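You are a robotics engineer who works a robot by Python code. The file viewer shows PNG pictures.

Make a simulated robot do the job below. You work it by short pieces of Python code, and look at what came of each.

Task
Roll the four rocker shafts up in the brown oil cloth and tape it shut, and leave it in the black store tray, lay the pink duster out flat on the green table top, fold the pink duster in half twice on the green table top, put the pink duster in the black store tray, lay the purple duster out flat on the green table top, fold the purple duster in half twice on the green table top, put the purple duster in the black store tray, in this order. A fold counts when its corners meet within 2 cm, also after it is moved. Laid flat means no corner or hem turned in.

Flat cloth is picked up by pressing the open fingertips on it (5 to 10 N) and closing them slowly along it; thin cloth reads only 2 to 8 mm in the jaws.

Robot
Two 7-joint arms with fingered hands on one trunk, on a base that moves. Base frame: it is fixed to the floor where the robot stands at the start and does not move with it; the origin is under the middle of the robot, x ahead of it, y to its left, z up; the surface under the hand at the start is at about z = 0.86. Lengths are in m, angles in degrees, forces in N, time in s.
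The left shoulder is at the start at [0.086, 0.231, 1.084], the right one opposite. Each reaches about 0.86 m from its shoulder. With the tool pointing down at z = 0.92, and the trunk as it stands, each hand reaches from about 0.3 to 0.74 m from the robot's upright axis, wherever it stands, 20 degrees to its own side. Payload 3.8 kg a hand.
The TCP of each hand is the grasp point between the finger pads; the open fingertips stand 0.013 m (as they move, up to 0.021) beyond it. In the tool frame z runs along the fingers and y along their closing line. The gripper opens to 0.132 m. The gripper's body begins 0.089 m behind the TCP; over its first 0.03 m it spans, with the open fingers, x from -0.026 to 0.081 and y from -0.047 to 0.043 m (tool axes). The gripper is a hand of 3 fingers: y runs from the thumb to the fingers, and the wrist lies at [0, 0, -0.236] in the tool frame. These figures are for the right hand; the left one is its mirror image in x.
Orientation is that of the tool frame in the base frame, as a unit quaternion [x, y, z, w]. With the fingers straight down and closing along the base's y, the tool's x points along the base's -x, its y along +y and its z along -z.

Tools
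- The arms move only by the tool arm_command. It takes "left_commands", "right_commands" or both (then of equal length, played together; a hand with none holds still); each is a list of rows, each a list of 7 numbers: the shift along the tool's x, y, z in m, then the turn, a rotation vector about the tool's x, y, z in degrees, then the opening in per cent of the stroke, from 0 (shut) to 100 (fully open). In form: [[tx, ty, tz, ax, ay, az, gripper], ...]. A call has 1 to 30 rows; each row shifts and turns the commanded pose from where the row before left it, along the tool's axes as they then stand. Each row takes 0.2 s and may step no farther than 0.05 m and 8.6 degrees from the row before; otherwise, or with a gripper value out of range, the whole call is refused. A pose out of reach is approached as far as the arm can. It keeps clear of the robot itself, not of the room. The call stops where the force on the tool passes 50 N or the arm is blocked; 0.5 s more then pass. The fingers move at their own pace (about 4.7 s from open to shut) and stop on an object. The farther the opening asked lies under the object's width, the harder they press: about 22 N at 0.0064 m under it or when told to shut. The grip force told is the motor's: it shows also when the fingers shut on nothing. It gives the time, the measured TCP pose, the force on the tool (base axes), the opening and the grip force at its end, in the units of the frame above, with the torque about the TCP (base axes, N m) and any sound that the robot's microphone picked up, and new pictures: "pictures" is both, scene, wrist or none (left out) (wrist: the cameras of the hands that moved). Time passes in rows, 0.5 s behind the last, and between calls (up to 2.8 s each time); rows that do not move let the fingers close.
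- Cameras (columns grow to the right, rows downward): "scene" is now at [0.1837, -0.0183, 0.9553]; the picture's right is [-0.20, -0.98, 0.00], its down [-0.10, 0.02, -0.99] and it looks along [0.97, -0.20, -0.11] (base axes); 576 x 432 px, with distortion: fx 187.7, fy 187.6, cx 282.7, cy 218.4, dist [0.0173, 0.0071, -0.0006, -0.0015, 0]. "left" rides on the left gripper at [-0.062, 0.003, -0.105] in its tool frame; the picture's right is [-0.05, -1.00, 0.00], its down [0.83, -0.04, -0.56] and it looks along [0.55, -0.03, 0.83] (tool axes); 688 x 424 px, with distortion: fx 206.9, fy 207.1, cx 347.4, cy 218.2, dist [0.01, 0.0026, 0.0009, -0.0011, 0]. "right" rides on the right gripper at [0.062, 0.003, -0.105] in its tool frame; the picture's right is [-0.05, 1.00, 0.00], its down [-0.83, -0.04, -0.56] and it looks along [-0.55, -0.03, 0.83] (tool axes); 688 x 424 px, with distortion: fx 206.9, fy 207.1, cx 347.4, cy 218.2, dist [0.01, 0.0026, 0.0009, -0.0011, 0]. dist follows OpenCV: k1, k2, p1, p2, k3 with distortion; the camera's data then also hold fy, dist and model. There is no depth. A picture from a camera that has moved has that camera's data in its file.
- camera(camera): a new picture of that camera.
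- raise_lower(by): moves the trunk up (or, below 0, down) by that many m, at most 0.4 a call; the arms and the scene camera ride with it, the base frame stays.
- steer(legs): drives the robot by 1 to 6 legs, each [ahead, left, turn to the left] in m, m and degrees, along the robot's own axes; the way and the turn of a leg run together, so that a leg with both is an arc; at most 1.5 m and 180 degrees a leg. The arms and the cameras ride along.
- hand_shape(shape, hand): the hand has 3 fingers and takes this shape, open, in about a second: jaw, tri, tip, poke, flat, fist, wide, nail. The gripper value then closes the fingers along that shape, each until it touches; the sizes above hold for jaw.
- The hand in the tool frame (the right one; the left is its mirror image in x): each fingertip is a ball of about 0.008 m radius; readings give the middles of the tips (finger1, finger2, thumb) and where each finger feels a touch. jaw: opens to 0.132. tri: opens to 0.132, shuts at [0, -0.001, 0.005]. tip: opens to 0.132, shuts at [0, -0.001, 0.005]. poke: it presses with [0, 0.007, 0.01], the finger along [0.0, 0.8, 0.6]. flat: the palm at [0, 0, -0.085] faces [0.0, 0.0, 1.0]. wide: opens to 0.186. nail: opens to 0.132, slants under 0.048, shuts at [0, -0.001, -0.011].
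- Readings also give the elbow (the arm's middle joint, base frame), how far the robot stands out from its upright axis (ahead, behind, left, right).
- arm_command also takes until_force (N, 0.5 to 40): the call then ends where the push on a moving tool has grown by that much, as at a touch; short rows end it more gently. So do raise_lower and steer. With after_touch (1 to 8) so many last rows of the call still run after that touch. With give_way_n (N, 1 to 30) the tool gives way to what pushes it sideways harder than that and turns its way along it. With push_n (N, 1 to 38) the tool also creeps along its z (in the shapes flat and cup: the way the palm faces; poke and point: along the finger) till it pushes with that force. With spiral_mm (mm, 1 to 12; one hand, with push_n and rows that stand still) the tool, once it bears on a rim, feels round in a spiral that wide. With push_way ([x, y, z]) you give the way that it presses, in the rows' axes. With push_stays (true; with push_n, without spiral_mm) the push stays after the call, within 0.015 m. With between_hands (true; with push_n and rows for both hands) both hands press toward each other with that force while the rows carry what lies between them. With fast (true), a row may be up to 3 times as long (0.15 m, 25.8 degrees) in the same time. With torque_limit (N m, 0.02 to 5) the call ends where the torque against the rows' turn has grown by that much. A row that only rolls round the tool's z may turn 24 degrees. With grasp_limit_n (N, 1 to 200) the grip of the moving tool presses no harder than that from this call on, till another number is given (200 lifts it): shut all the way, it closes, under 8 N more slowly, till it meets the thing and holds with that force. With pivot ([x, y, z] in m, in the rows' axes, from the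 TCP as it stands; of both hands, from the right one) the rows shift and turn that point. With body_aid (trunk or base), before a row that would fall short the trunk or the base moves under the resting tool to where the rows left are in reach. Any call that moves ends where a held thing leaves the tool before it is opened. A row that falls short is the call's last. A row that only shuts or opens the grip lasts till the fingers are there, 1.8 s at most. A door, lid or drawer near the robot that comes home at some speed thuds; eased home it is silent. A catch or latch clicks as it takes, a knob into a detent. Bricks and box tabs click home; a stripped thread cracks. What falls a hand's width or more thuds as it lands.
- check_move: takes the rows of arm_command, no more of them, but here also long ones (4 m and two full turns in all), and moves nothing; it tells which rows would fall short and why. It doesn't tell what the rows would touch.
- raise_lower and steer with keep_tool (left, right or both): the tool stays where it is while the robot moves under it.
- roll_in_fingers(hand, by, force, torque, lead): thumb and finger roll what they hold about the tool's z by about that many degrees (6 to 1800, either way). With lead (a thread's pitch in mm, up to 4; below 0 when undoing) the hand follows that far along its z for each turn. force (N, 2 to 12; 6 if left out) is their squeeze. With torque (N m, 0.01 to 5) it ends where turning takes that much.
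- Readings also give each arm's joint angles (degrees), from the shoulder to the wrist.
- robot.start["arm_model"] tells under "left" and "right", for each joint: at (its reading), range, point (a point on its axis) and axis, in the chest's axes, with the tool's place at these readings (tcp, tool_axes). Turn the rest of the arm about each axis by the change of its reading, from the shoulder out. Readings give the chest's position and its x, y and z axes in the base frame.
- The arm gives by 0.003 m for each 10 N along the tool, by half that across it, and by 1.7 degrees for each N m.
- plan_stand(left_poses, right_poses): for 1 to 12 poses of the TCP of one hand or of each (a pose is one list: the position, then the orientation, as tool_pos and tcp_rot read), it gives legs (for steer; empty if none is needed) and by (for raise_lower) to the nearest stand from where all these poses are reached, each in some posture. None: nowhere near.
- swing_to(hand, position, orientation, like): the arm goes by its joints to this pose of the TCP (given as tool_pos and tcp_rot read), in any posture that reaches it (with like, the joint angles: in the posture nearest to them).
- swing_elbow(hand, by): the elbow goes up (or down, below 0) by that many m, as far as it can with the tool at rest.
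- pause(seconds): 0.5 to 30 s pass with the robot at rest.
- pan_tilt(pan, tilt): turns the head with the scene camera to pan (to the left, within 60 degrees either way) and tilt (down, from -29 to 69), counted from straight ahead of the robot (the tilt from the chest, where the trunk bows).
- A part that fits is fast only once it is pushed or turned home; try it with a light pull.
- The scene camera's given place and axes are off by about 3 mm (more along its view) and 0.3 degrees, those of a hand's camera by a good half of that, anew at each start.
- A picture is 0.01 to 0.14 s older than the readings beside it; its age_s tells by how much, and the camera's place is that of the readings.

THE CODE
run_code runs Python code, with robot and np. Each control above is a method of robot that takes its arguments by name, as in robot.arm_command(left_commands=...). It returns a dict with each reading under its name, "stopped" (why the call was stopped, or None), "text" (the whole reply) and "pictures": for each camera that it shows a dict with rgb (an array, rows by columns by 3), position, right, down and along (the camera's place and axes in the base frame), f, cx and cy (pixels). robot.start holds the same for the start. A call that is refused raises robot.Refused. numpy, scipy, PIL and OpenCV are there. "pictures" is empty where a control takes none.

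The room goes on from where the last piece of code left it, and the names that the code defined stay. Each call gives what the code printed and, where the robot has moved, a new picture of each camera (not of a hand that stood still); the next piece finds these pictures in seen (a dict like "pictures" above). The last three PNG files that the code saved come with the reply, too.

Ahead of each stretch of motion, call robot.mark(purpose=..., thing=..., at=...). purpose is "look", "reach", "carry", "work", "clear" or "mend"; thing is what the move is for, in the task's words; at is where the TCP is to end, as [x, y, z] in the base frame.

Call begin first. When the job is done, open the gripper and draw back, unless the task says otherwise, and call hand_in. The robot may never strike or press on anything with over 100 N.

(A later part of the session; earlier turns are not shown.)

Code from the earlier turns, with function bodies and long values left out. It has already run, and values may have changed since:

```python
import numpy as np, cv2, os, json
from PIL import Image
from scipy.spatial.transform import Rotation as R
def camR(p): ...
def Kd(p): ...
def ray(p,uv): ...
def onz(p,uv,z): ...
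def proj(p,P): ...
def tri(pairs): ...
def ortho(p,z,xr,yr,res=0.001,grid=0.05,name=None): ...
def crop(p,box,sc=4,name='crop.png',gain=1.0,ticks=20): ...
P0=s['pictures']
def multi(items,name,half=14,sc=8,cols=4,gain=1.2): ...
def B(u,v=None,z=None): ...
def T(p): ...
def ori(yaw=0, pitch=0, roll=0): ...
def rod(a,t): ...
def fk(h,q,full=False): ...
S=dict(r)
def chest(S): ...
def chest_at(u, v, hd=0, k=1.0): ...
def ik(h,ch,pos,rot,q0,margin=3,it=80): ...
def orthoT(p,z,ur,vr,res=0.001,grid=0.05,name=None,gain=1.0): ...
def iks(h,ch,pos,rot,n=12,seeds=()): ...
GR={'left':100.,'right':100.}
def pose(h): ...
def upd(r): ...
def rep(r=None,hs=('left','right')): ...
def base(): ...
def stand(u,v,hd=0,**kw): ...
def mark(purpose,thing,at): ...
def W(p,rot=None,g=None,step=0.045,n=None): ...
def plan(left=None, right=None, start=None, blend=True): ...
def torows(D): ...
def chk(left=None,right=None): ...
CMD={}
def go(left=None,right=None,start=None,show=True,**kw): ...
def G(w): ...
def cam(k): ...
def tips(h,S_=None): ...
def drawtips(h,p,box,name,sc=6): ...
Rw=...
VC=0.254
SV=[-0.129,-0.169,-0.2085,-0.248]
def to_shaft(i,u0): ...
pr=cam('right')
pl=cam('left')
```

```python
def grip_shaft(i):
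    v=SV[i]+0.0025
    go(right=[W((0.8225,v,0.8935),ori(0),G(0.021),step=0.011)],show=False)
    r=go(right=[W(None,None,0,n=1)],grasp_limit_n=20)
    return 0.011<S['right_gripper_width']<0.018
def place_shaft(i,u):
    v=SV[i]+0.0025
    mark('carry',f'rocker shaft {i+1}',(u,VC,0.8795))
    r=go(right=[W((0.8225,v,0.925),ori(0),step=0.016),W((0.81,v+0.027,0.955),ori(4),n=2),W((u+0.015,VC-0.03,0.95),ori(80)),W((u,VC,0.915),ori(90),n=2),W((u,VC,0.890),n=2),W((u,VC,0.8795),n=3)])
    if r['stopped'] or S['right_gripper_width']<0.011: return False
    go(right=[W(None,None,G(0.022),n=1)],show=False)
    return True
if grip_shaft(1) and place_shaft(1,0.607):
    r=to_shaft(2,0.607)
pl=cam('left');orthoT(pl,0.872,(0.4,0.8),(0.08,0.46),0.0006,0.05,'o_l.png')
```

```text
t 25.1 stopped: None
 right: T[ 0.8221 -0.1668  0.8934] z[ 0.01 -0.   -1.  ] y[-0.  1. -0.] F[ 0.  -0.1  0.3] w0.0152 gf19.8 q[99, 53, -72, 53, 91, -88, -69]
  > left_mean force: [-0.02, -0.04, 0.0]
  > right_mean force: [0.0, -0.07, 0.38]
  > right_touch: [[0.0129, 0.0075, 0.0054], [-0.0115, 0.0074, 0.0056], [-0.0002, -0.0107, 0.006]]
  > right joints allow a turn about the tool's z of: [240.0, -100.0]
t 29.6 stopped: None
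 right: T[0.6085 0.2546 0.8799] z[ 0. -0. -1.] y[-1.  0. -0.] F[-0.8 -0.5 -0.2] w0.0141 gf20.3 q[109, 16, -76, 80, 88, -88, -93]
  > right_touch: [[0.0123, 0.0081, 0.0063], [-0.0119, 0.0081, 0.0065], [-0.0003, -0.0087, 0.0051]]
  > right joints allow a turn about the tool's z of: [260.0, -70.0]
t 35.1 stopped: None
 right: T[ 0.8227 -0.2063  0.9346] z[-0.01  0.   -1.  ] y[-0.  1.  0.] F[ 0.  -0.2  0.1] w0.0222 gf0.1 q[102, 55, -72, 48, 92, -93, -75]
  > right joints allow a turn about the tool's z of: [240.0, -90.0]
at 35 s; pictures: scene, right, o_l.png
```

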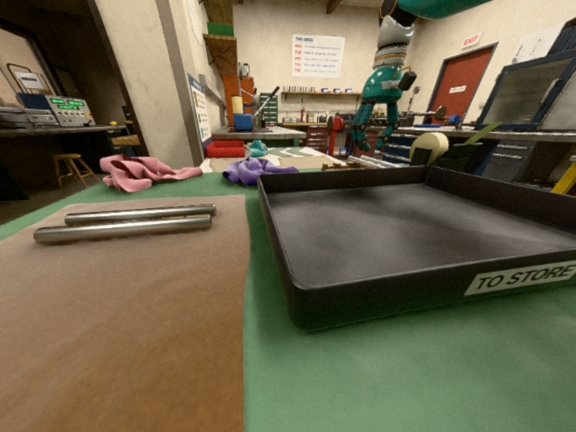

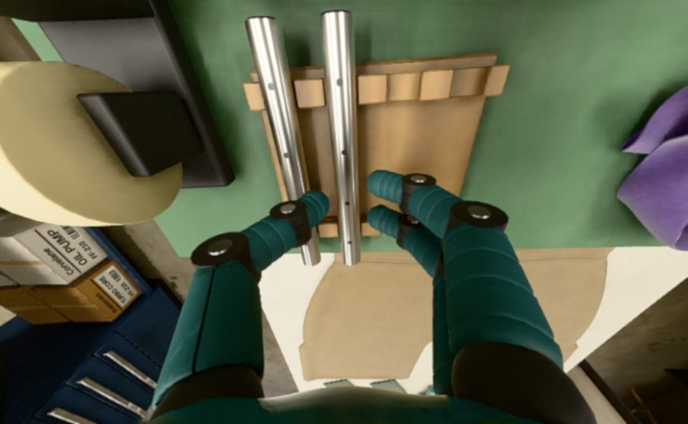

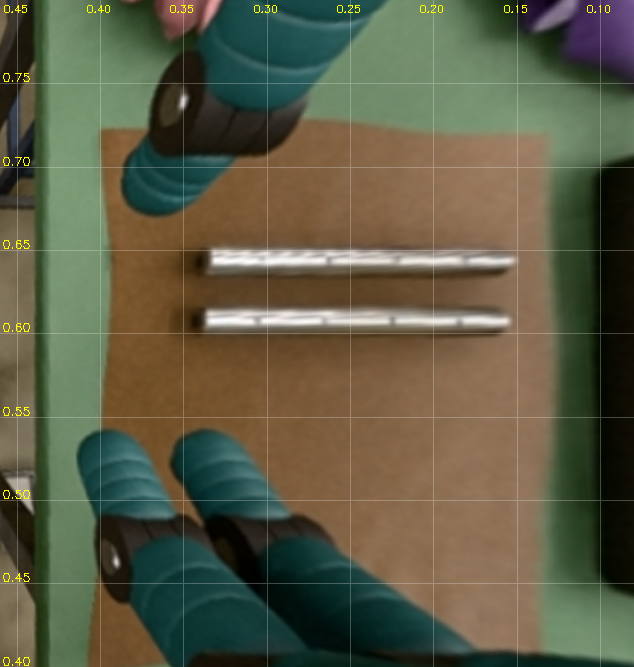

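```python
if grip_shaft(2) and place_shaft(2,0.5705):
    r=to_shaft(3,0.5705)
pl=cam('left');orthoT(pl,0.872,(0.4,0.8),(0.08,0.46),0.0006,0.05,'o_l.png')
```

```text
t 37.6 stopped: None
 right: T[ 0.8228 -0.2069  0.894 ] z[ 0. -0. -1.] y[-0.  1. -0.] F[ 0.1 -1.4  1. ] w0.0141 gf19.8 q[98, 55, -71, 50, 91, -89, -74]
  > left_mean force: [0.03, -0.26, -0.28]
  > right_mean force: [-0.11, -0.68, 0.6]
  > right_touch: [[0.0122, 0.0085, 0.0069], [-0.0123, 0.0081, 0.0057], [-0.0001, -0.0104, 0.0059]]
  > right joints allow a turn about the tool's z of: [240.0, -90.0]
t 38.5 stopped: stopped in row 3 (right hand): the held thing left the tool; the commanded pose is now the measured one
 right: T[ 0.8172 -0.1943  0.9369] z[ 0. -0. -1.] y[-0.02  1.   -0.  ] F[-0.1 -0.2 -0.1] w0.0 gf3.1 q[101, 57, -70, 53, 91, -93, -72]
  > right joints allow a turn about the tool's z of: [240.0, -100.0]
  > stopped in row 3 (right hand): the held thing left the tool; the commanded pose is now the measured one
at 39 s; pictures: scene, right, o_l.png
```

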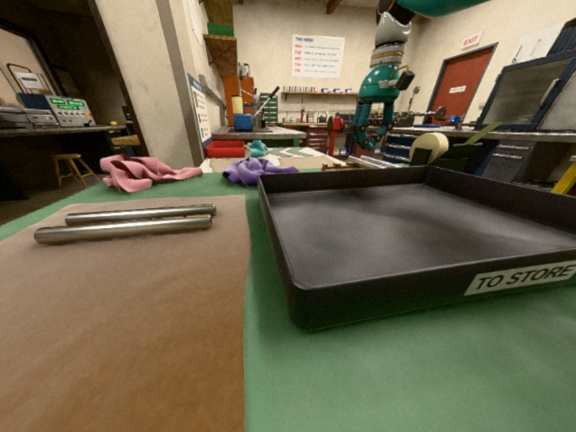

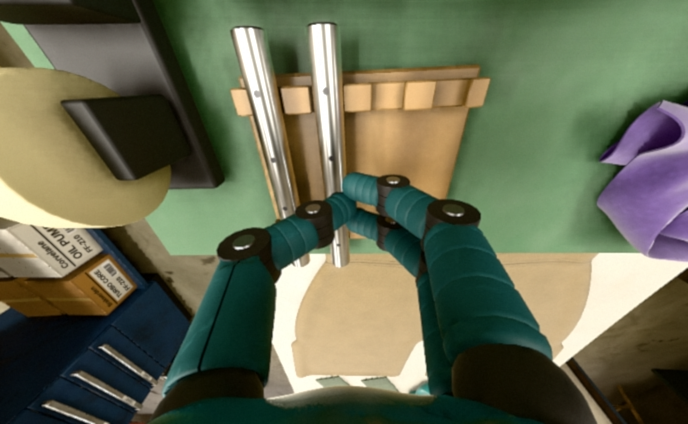

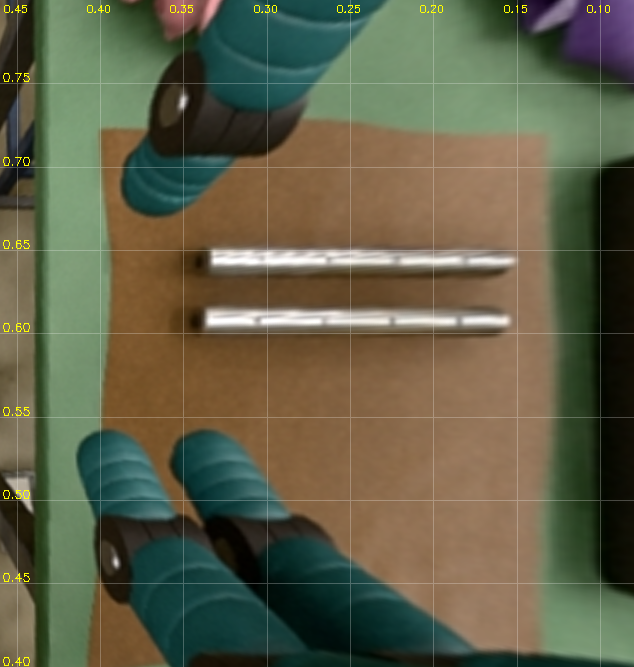

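```python
def grip_shaft(i):
    v=SV[i]+0.002
    go(right=[W((0.8225,v,0.8895),ori(0),G(0.021),step=0.011)],show=False)
    r=go(right=[W(None,None,0,n=1)],grasp_limit_n=20)
    return 0.011<S['right_gripper_width']<0.018
def place_shaft(i,u):
    v=SV[i]+0.002
    mark('carry',f'rocker shaft {i+1}',(u,VC,0.8775))
    r=go(right=[W((0.8225,v,0.9),ori(0),step=0.011),W((0.8225,v,0.925),ori(0),step=0.016),W((0.81,v+0.027,0.955),ori(4),n=2),W((u+0.015,VC-0.03,0.95),ori(80)),W((u,VC,0.915),ori(90),n=2),W((u,VC,0.889),n=2),W((u,VC,0.8775),n=3)])
    if r['stopped'] or S['right_gripper_width']<0.011: return False
    go(right=[W(None,None,G(0.022),n=1)],show=False)
    return True
mark('mend','rocker shaft 3',(0.8225,SV[2]+0.002,0.8895))
go(right=[W((0.8225,SV[2]+0.002,0.925),ori(0),G(0.021),n=4)])
if grip_shaft(2) and place_shaft(2,0.5705):
    r=to_shaft(3,0.5705)
pl=cam('left');orthoT(pl,0.872,(0.4,0.8),(0.08,0.46),0.0006,0.05,'o_l.png')
```

```text
t 39.8 stopped: None
 right: T[ 0.8224 -0.2077  0.9244] z[ 0. -0. -1.] y[ 0.  1. -0.] F[-0.1 -0.   0.1] w0.02 gf0.0 q[100, 56, -70, 49, 91, -92, -74]
  > right joints allow a turn about the tool's z of: [240.0, -90.0]
t 42.4 stopped: None
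 right: T[ 0.8228 -0.2063  0.8893] z[ 0. -0. -1.] y[ 0.  1. -0.] F[-0.4 -1.7  0.4] w0.0137 gf20.0 q[97, 55, -69, 50, 90, -89, -74]
  > left_mean force: [-0.17, -0.31, -0.08]
  > right_mean force: [-0.26, -0.73, 0.44]
  > right_touch: [[0.0101, 0.0078, 0.0059], [-0.0119, 0.0072, 0.0053], [-0.0004, -0.0102, 0.0043]]
  > right joints allow a turn about the tool's z of: [240.0, -90.0]
t 47.3 stopped: None
 right: T[0.5682 0.2539 0.8806] z[-0.  0. -1.] y[-1.   -0.01  0.  ] F[-0.2 -0.1 -2.7] w0.0137 gf20.0 q[108, 17, -74, 89, 87, -89, -86]
  > right_touch: [[0.0107, 0.0083, 0.0052], [-0.0129, 0.0085, 0.0054], [-0.0001, -0.01, 0.0041]]
  > right joints allow a turn about the tool's z of: [260.0, -80.0]
t 53.2 stopped: None
 right: T[ 0.8211 -0.2453  0.934 ] z[ 0.  0. -1.] y[-0.  1.  0.] F[-0.2  0.1  0.1] w0.0211 gf0.0 q[100, 57, -68, 45, 89, -94, -80]
  > right joints allow a turn about the tool's z of: [250.0, -90.0]
at 53 s; pictures: scene, right, o_l.png
```

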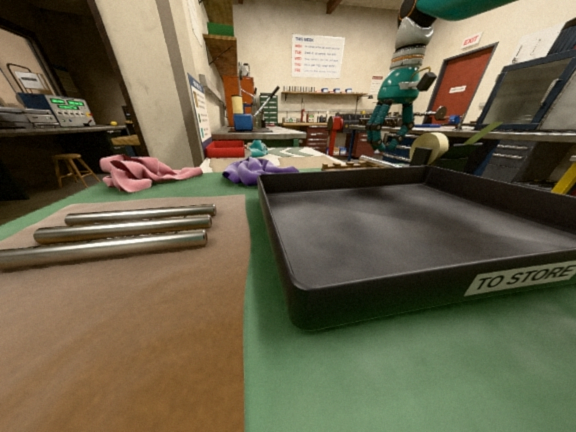

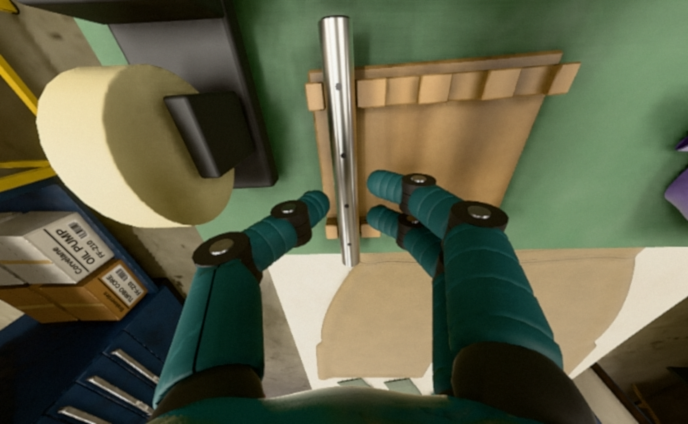

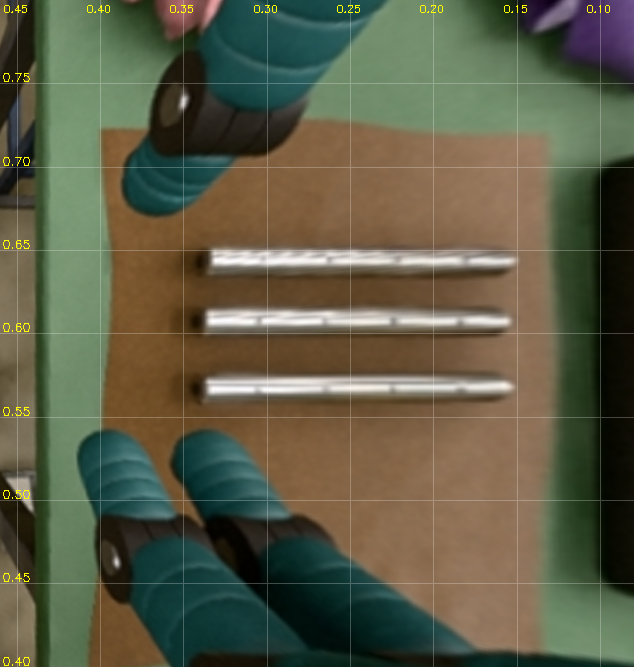

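```python
rr=robot.camera(camera='right');print(rr['text']);print(rr.keys())
pr=rr['pictures']['right']
def settled(h,p=None):
    p=p or cam(h)
    sg=1 if h=='right' else -1
    A=np.array([[-0.05,sg*1.0,0],[-0.83*sg,-0.04,-0.56],[-0.55*sg,-0.03,0.83]]).T
    return p
print(S['right_tool_pos'],CMD['right'][0])
p0=P0['right'];R0r=R.from_quat(robot.start['right_tcp_rot'])
print(R0r.inv().apply(p0['position']-robot.start['right_tool_pos']),R0r.inv().as_matrix()@camR(p0))
print(pr['position'],seen['right']['position'])
ps=cam('scene');crop(ps,(380,90,540,190),7,'c1.png',1.7,10)
```

```text
taken
dict_keys(['stopped', 'text', 'taken', 'pictures'])
[0.7667, -0.3828, 0.934] [ 0.8225 -0.2455  0.935 ]
[ 0.06103199  0.00161787 -0.10472563] [[-5.28784554e-02 -8.29873411e-01 -5.55449969e-01]
 [ 9.98640318e-01 -4.41091620e-02 -2.92568325e-02]
 [-2.34774096e-04 -5.56166157e-01  8.31070623e-01]]
[ 0.7066 -0.3706  1.0388] [ 0.7066 -0.3706  1.0388]
at 53 s; pictures: c1.png
```

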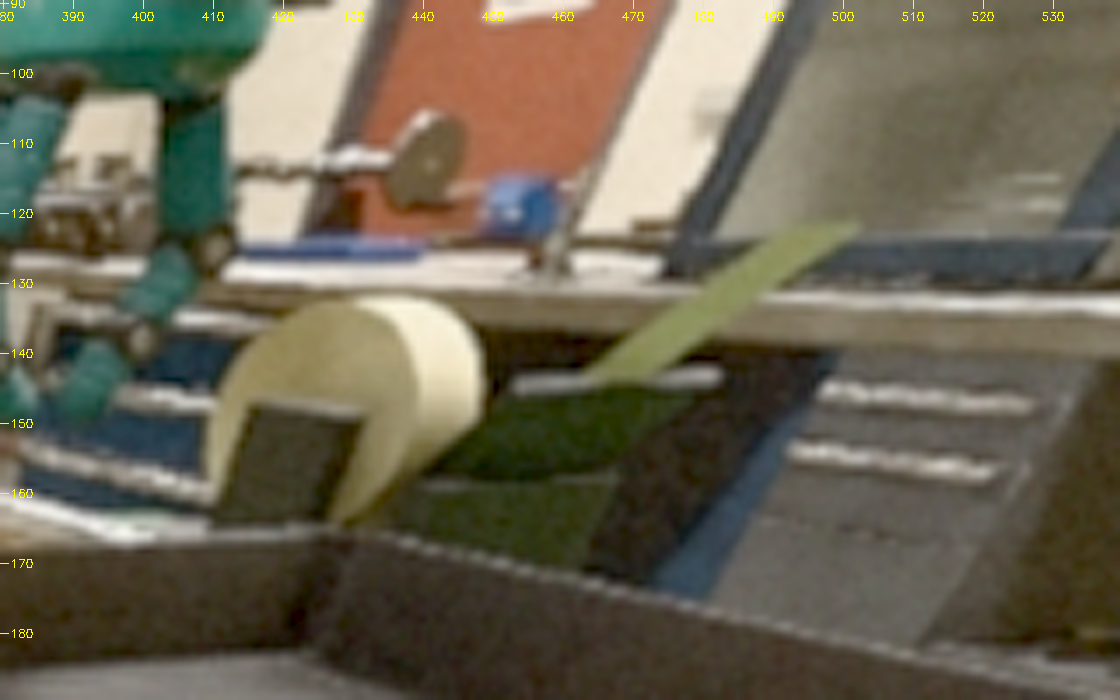

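```python
TAPE_S1=ps
VALID={'left':False,'right':True}
def sync(*hs):
    for h in hs or('left','right'): CMD[h]=pose(h);VALID[h]=True
def starts(hs): return {h:(CMD[h] if VALID[h] else pose(h)) for h in hs}
def chk(left=None,right=None):
    out=plan(left,right,starts(('left','right')));rows={h:torows(D) for h,D in out.items()};n=len(next(iter(rows.values())))
    if n>30:
        k=int(np.ceil(n/29));rows={h:torows(D[:-1:k]+[D[-1]]) for h,D in out.items()}
    t=robot.check_move(**{h+'_commands':x for h,x in rows.items()})['text']
    print(n,[l for l in t.split('\n') if 'fingertips at' not in l]);return 'every row is in reach' in t
def go(left=None,right=None,show=True,**kw):
    out=plan(left,right,starts(('left','right')));rows={h:torows(D) for h,D in out.items()};n=len(next(iter(rows.values())))
    for i in range(0,n,30):
        r=upd(robot.arm_command(**{h+'_commands':x[i:i+30] for h,x in rows.items()},**kw))
        for h in rows: GR[h]=rows[h][min(i+29,n-1)][6]
        if r['stopped']:break
    for h,D in out.items():
        CMD[h]=(D[-1][0],D[-1][1]);VALID[h]=not(r['stopped'] or 'push_n' in kw or 'give_way_n' in kw)
        if VALID[h] and np.linalg.norm(pose(h)[0]-CMD[h][0])>0.012: print('!! off',h,(pose(h)[0]-CMD[h][0]).round(3));VALID[h]=False
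    if r['stopped']: VALID['left']=VALID['right']=False
    if show or r['stopped']: rep(r,tuple(rows))
    return r
_rep=rep
def rep(r=None,hs=('left','right')):
    r=dict(r or S);r['text']='\n'.join(l for l in r.get('text','').split('\n') if 'joints allow' not in l and 'mean force' not in l and not l.startswith('stopped in'))
    _rep(r,hs)
mark('reach','rocker shaft 4',(0.8225,SV[3]+0.002,0.8895))
if grip_shaft(3) and place_shaft(3,0.533):
    mark('work','rocker shafts',(0.589,VC,0.879))
    r=go(right=[W((0.533,VC,0.908),ori(90),step=0.015),W((0.588,VC,0.908),None,100,n=8)])
pr=cam('right');orthoT(pr,0.872,(0.45,0.75),(0.12,0.42),0.0004,0.02,'o_r.png')
print(S['right_fingertips'])
```

```text
t 55.7 stopped: None
 right: T[ 0.8212 -0.246   0.8878] z[ 0.  0. -1.] y[-0.  1.  0.] F[ 0.  -0.6  0.2] w0.0133 gf19.9 q[96, 56, -70, 45, 90, -88, -80]
  > right_touch: [[0.0121, 0.0094, 0.0048], [-0.0121, 0.0094, 0.0049], [-0.0006, -0.0106, 0.0033]]
t 60.8 stopped: None
 right: T[0.533  0.2551 0.8774] z[ 0.  0. -1.] y[-1.  0.  0.] F[-0.4 -0.5 -2.6] w0.0133 gf19.5 q[107, 16, -74, 95, 86, -90, -79]
  > right_touch: [[0.012, 0.0083, 0.0057], [-0.0123, 0.0093, 0.0049], [0.0, -0.0096, 0.0041]]
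t 64.6 stopped: None
 right: T[0.5887 0.2548 0.908 ] z[ 0.  0. -1.] y[-1.  0. -0.] F[-0.2 -0.3  0.1] w0.1321 gf0.0 q[110, 17, -72, 85, 89, -92, -90]
[[0.0123, 0.0743, 0.006], [-0.0118, 0.0741, 0.0055], [0.0001, -0.0745, 0.0043]]
at 65 s; pictures: scene, right, o_r.png
```

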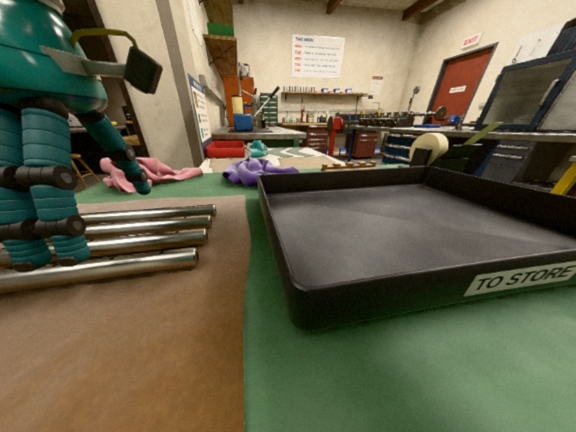

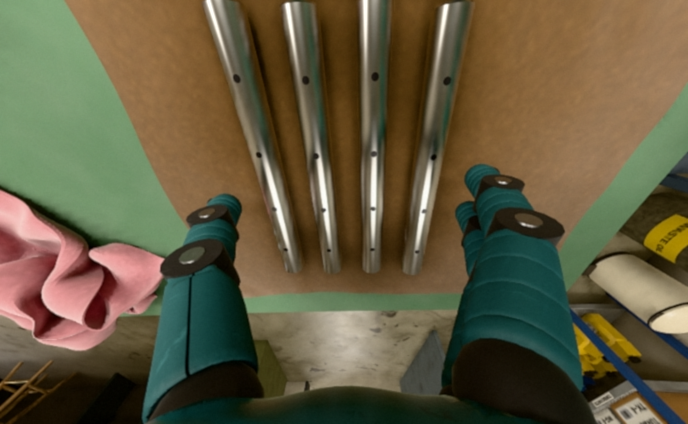

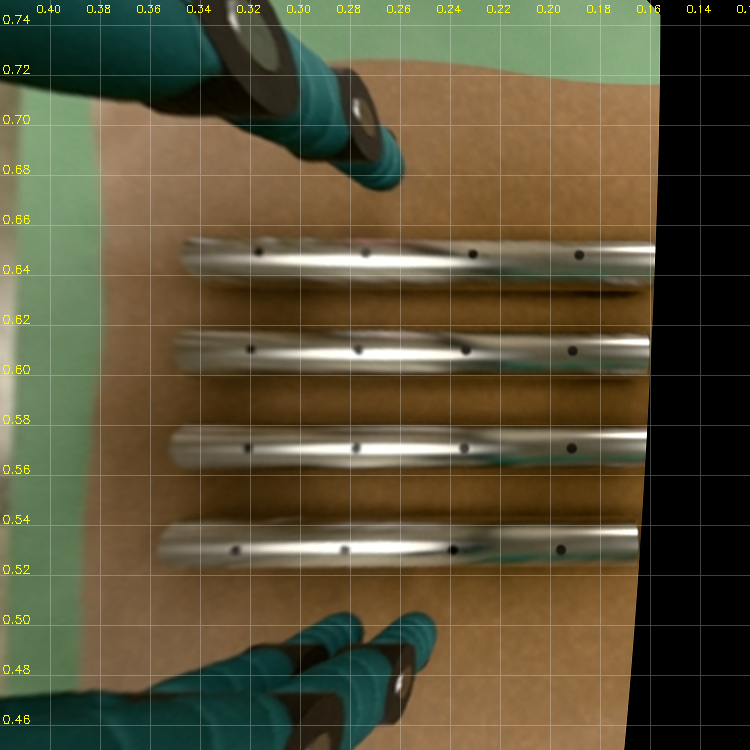

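```python
r=go(right=[W((0.589,VC,0.8775),ori(90),step=0.008)])
r=go(right=[W(None,None,G(w),n=1) for w in np.linspace(0.126,0.065,11)]+[W(None,None,None,n=1)],grasp_limit_n=8)
print(S['right_fingertips'])
```

```text
t 65.8 stopped: None
 right: T[0.5887 0.2549 0.8774] z[ 0.  0. -1.] y[-1.  0. -0.] F[-0.1 -0.4  0.1] w0.1321 gf0.1 q[107, 16, -74, 85, 86, -89, -90]
t 72.1 stopped: None
 right: T[0.5891 0.2548 0.8779] z[ 0.  0. -1.] y[-1.  0. -0.] F[ 0.8 -0.8  1.1] w0.0688 gf8.5 q[107, 16, -74, 85, 86, -89, -90]
  > right_touch: [[0.0111, 0.0367, 0.0059], [-0.0121, 0.037, 0.0058], [-0.0001, -0.0364, 0.0051]]
[[0.0118, 0.0432, 0.0049], [-0.0116, 0.0428, 0.0054], [-0.0004, -0.0424, 0.0039]]
at 72 s; pictures: scene, right
```

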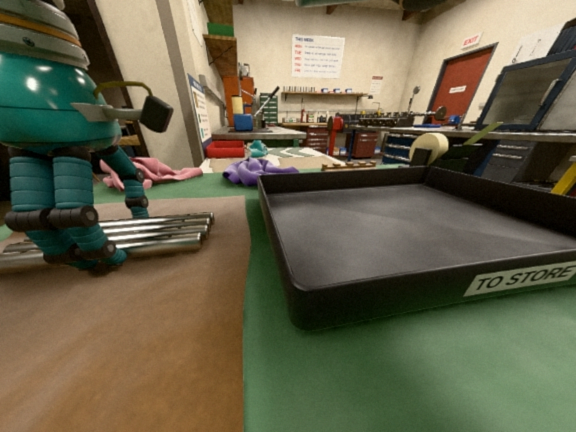

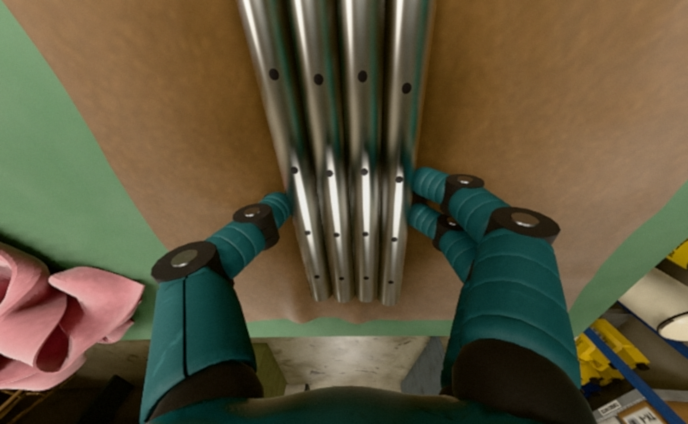

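```python
crop(seen['right'],(220,0,480,350),3,'c1.png',1.3,20)
crop(seen['scene'],(0,170,270,320),4,'c2.png',1.3,20)
pl=cam('left');crop(pl,(180,150,460,320),4,'c3.png',1.2,20)
```

```text
at 72 s; pictures: c1.png, c2.png, c3.png
```

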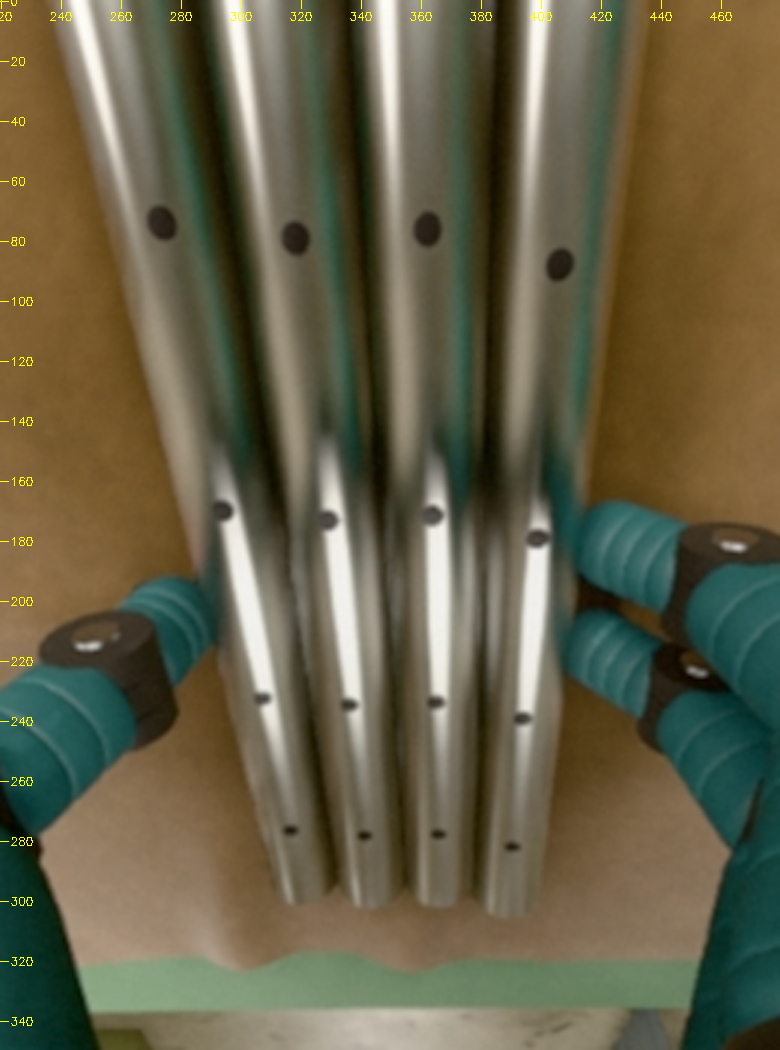

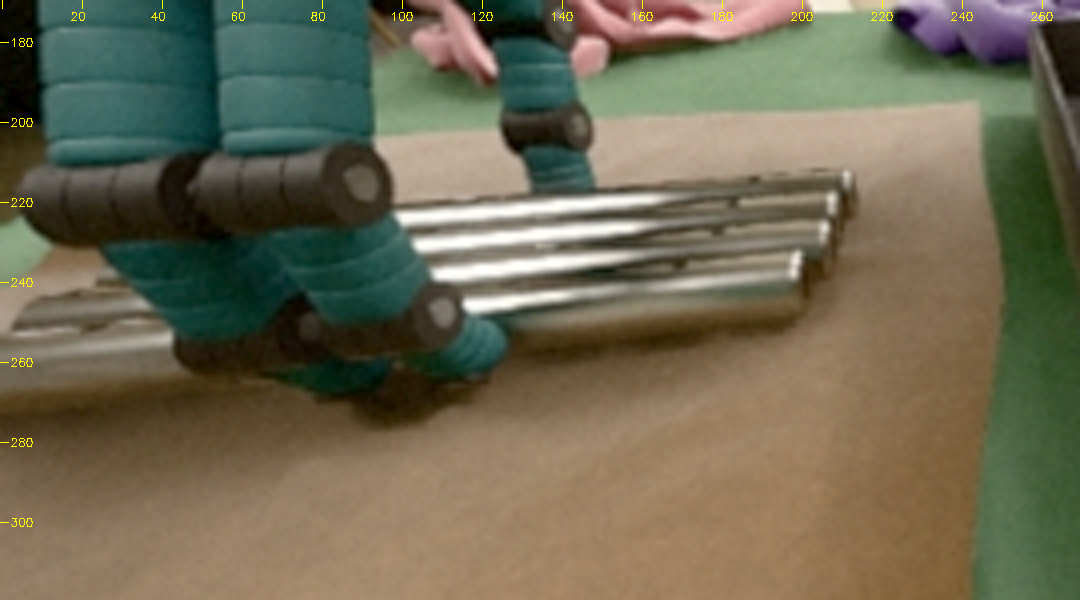

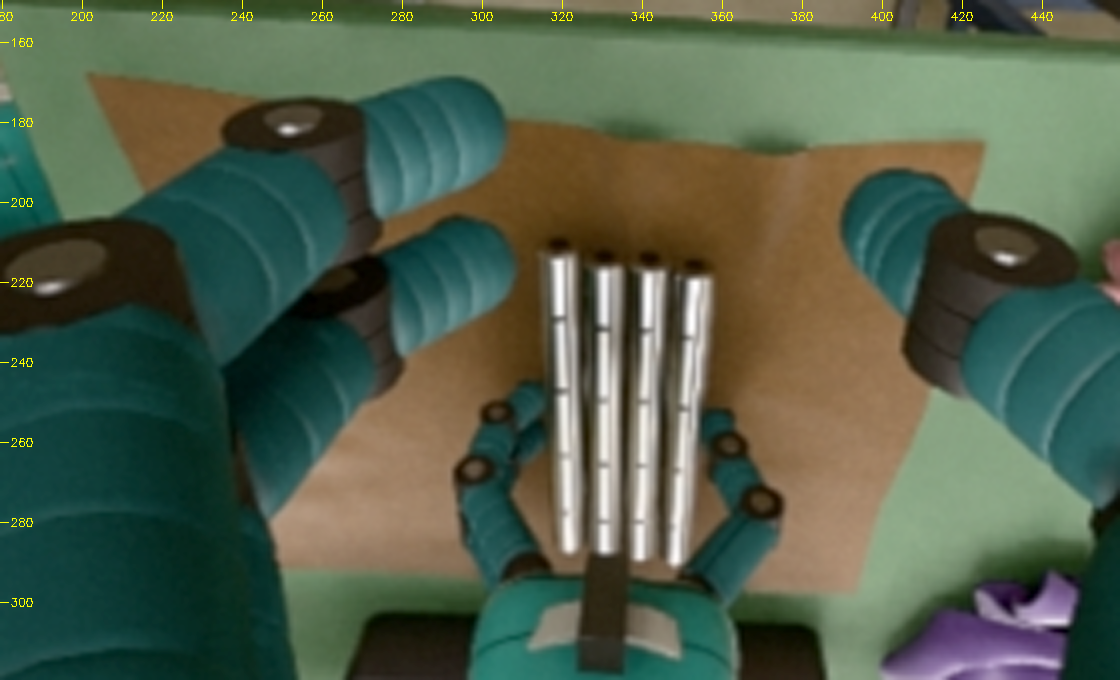

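```python
mark('clear','rocker shafts',(0.60,0.2,0.97))
r=go(right=[W(None,None,G(0.084),n=1),W((0.589,VC,0.91),step=0.02),W((0.62,0.16,0.98),None,G(0.03))],grasp_limit_n=200)
mark('reach','brown oil cloth',(0.70,0.195,0.92))
r=stand(0.045,0.254);VALID['left']=VALID['right']=False
r=upd(robot.pan_tilt(pan=0,tilt=24));rep(r)
Lw=[W((0.62,0.36,0.97),ori(90),G(0.03)),W((0.70,0.316,0.92),n=3)]
Rw=[W((0.62,0.20,0.96),ori(90),G(0.03)),W((0.70,0.194,0.92),n=3)]
chk(Lw,Rw)
```

```text
t 74.8 stopped: None
 right: T[0.6198 0.1612 0.9803] z[ 0.    0.01 -1.  ] y[-1.  0. -0.] F[ 0.  -0.2 -0.1] w0.0314 gf0.0 q[112, 34, -66, 94, 96, -98, -95]
base (array([0.045 , 0.2477]), np.float64(-0.1))
t 77.9 stopped: None
 left: T[0.4683 0.579  1.0474] z[-0.01  0.   -1.  ] y[-1.   -0.    0.01] F[-0.   0.1 -0.1] w0.05 gf0.1 q[129, 95, -92, 112, -68, 93, 43]
 right: T[0.4891 0.2801 0.9796] z[ 0.  0. -1.] y[-1. -0. -0.] F[-0.1 -0.5  0.1] w0.0314 gf0.0 q[112, 34, -66, 94, 96, -98, -95]
10 ['every row is in reach']
at 78 s; pictures: scene, right, left
```

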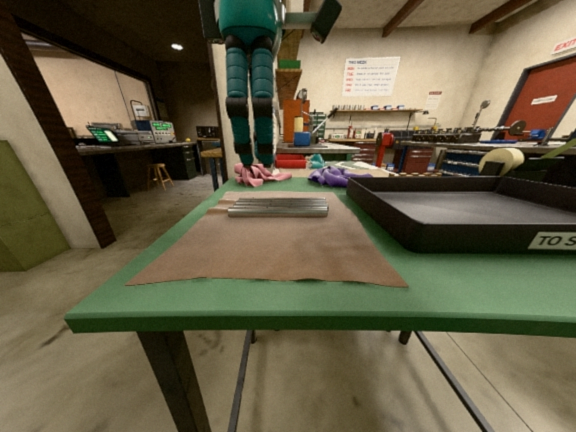

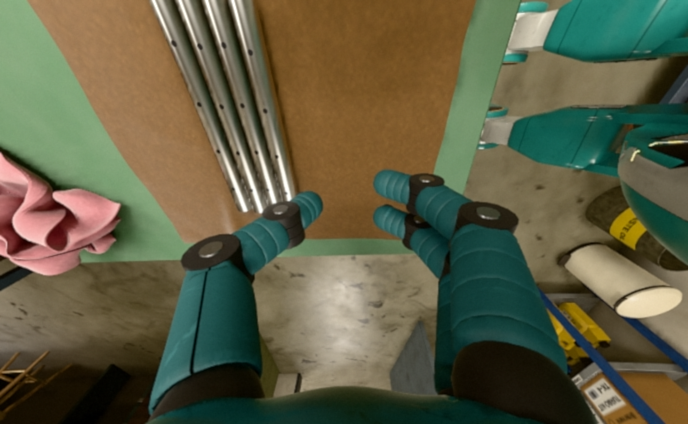

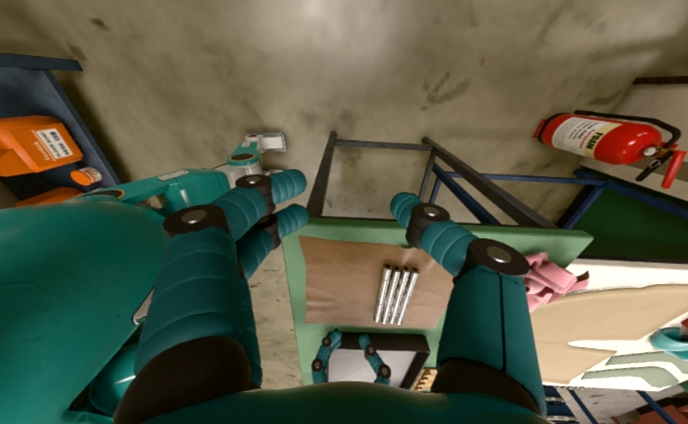

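```python
r=go(Lw,Rw)
pr=cam('right');pl=cam('left')
a=orthoT(pr,0.864,(0.5,0.8),(0.08,0.44),0.0006,0.02);b=orthoT(pl,0.864,(0.5,0.8),(0.08,0.44),0.0006,0.02)
Image.fromarray(np.hstack([b,a])).save('o.png')
```

```text
t 80.7 stopped: None
 left: T[0.7005 0.3161 0.9197] z[-0.  0. -1.] y[-1. -0.  0.] F[-0.4  0.1  0.1] w0.03 gf0.1 q[116, 24, -92, 33, -72, 86, 32]
 right: T[0.7    0.1937 0.9202] z[ 0.  0. -1.] y[-1. -0. -0.] F[-0.4 -0.2 -0.1] w0.0314 gf0.1 q[110, 21, -69, 31, 86, -93, -147]
at 81 s; pictures: scene, right, left, o.png
```

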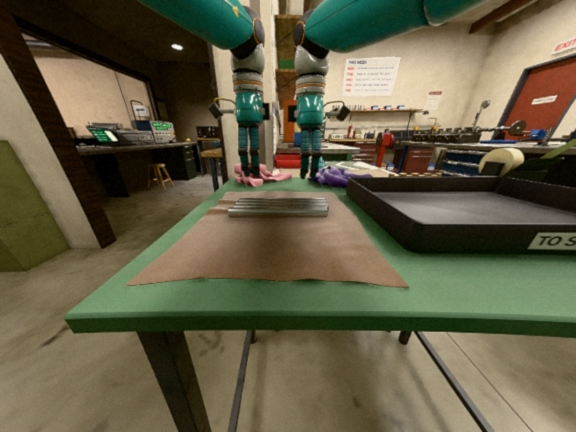

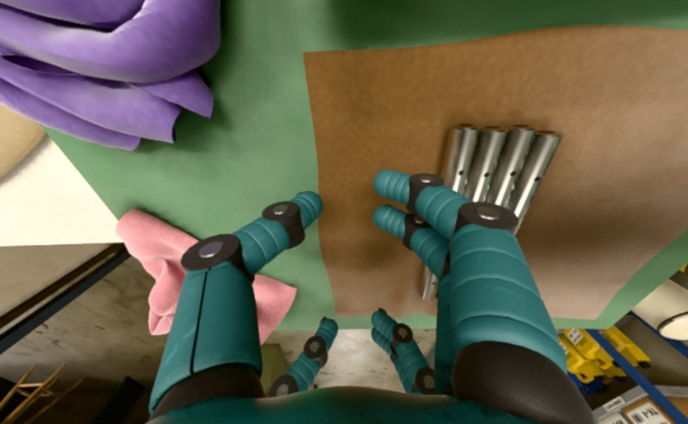

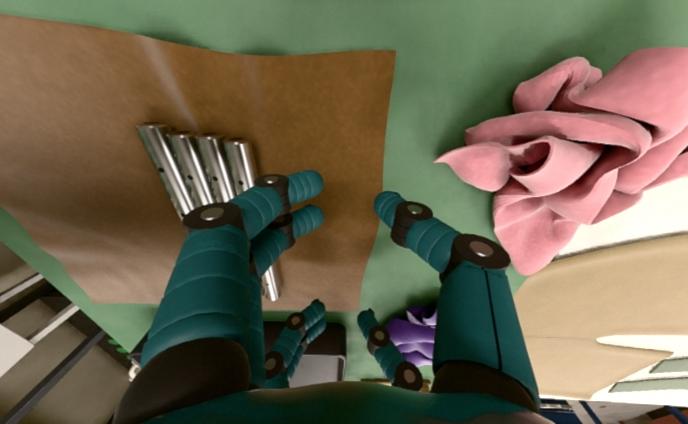

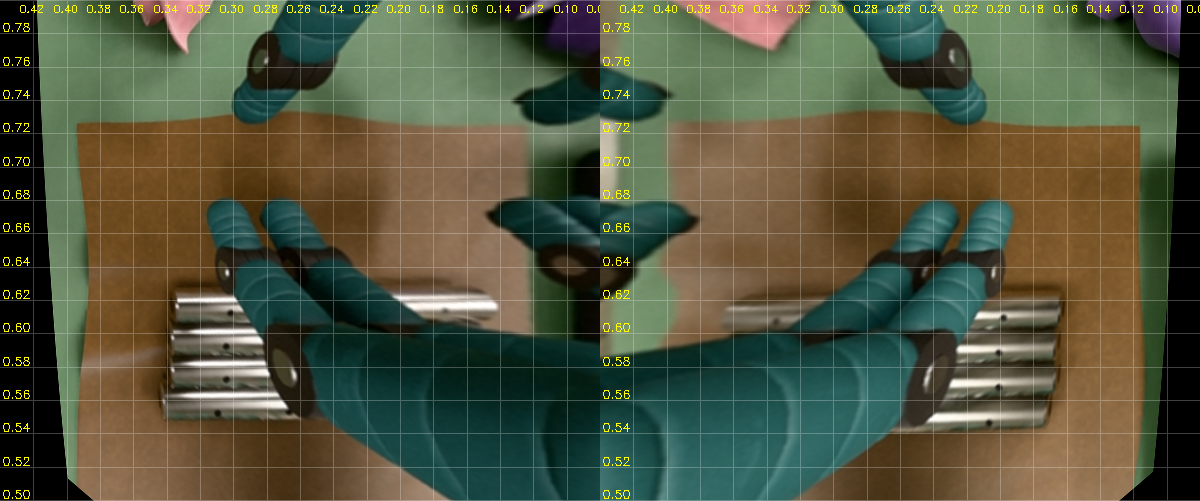

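```python
mark('reach','brown oil cloth',(0.695,0.194,0.877))
r=go([W((0.6965,0.316,0.890),n=2),W((0.6965,0.316,0.879),n=3)],[W((0.6935,0.194,0.890),n=2),W((0.6935,0.194,0.879),n=3)])
def rows(left=None,right=None,**kw):
    d={}
    if left is not None:d['left_commands']=[[float(x) for x in a] for a in left];GR['left']=left[-1][6];VALID['left']=False
    if right is not None:d['right_commands']=[[float(x) for x in a] for a in right];GR['right']=right[-1][6];VALID['right']=False
    r=upd(robot.arm_command(**d,**kw));rep(r,[k[:-9] for k in d]);return r
hold=[[0,0,0,0,0,0,G(0.03)]]*5
r=rows(hold,hold,push_n=6)
```

```text
t 82.1 stopped: None
 left: T[0.6965 0.3166 0.8783] z[-0.  0. -1.] y[-1. -0.  0.] F[-0.2  0.2  0.4] w0.03 gf0.1 q[112, 24, -93, 36, -73, 82, 34]
 right: T[0.6939 0.1941 0.8787] z[ 0.  0. -1.] y[-1. -0. -0.] F[ 0.1 -0.4  0. ] w0.0314 gf0.0 q[106, 22, -69, 37, 84, -90, -144]
t 83.6 stopped: None
 left: T[0.6961 0.3163 0.8695] z[ 0.  0. -1.] y[-1. -0. -0.] F[-1.2  0.1  6.8] w0.03 gf0.0 q[112, 24, -93, 35, -73, 81, 34]
 right: T[0.6931 0.1944 0.8742] z[ 0.  0. -1.] y[-1.  0. -0.] F[ 0.2 -0.9  8.4] w0.0292 gf0.1 q[105, 22, -69, 36, 84, -89, -144]
at 84 s; pictures: scene, right, left
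```

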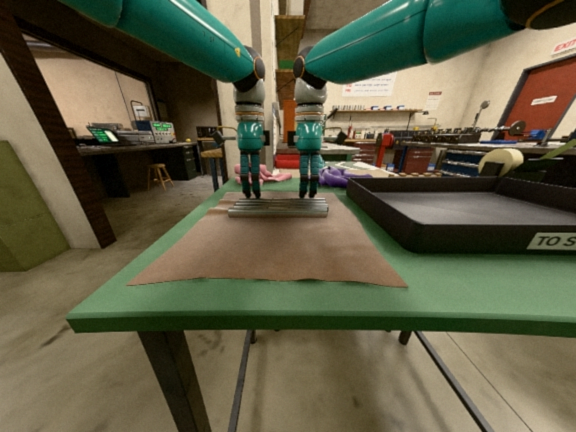

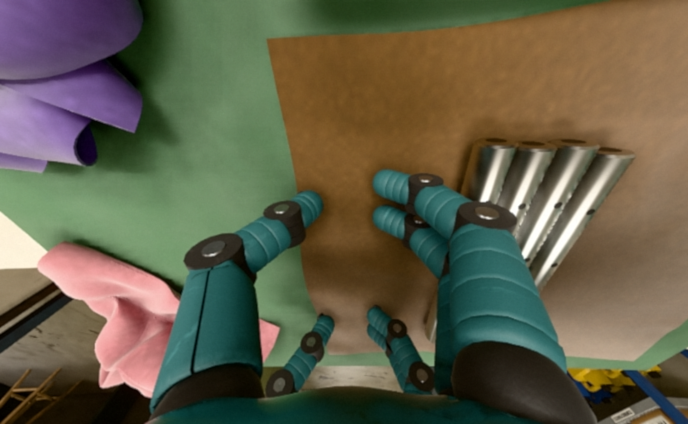

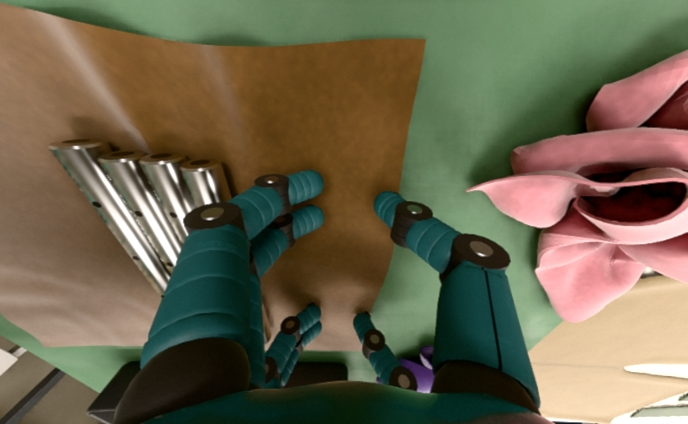

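```python
print(S['left_fingertips'],S['right_fingertips'])
mark('work','brown oil cloth',(0.68,0.194,0.874))
cl=[[0,0.0025,0,0,0,0,G(w)] for w in(0.025,0.02,0.015,0.010,0.005,0)]+[[0,0,0,0,0,0,0]]*2
r=rows(cl,cl,push_n=6)
print(S['left_fingertips'],S['right_fingertips'])
```

```text
[[-0.0125, 0.0234, 0.0057], [0.0118, 0.0226, 0.0046], [-0.0002, -0.0251, 0.0042]] [[0.0122, 0.022, 0.0053], [-0.0125, 0.0216, 0.0057], [-0.0001, -0.0242, 0.0043]]
t 85.7 stopped: None
 left: T[0.6821 0.3157 0.8697] z[ 0.01 -0.   -1.  ] y[-1.   -0.   -0.01] F[0.1 0.2 9.3] w0.0 gf21.0 q[112, 28, -94, 46, -74, 79, 40]
 right: T[0.6783 0.1948 0.87  ] z[ 0.  0. -1.] y[-1.  0. -0.] F[-1.3 -0.7  6.6] w0.0048 gf22.6 q[103, 26, -69, 46, 84, -89, -139]
[[-0.0124, 0.0021, 0.0047], [0.012, 0.0029, 0.0047], [0.0001, -0.0047, 0.0046]] [[0.0124, 0.0032, 0.0015], [-0.0117, 0.0033, 0.0012], [-0.0001, -0.0004, -0.0009]]
at 86 s; pictures: scene, right, left
```

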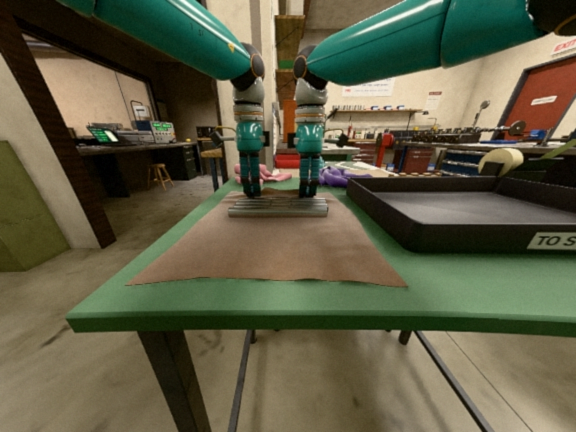

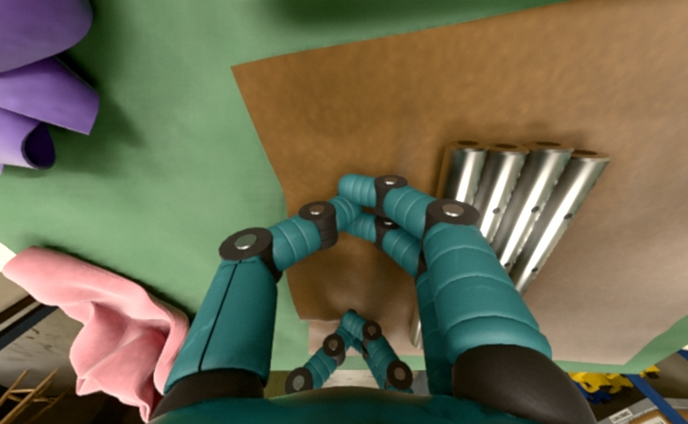

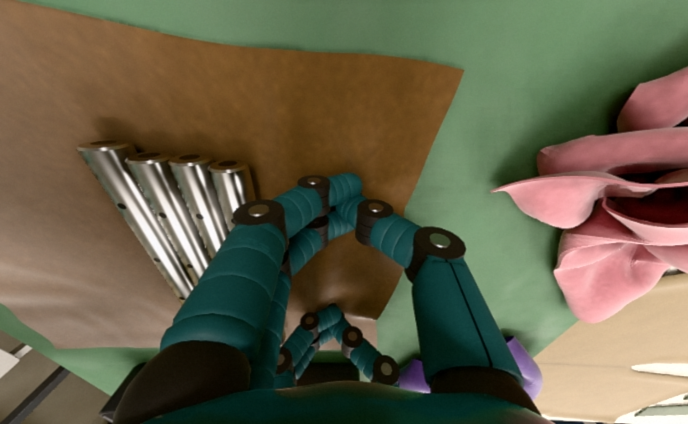

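```python
crop(seen['right'],(220,50,480,380),3,'c1.png',1.5,20)
crop(seen['left'],(220,50,480,380),3,'c2.png',1.5,20)
crop(seen['scene'],(200,160,360,230),7,'c3.png',1.5,20)
```

```text
at 86 s; pictures: c1.png, c2.png, c3.png
```

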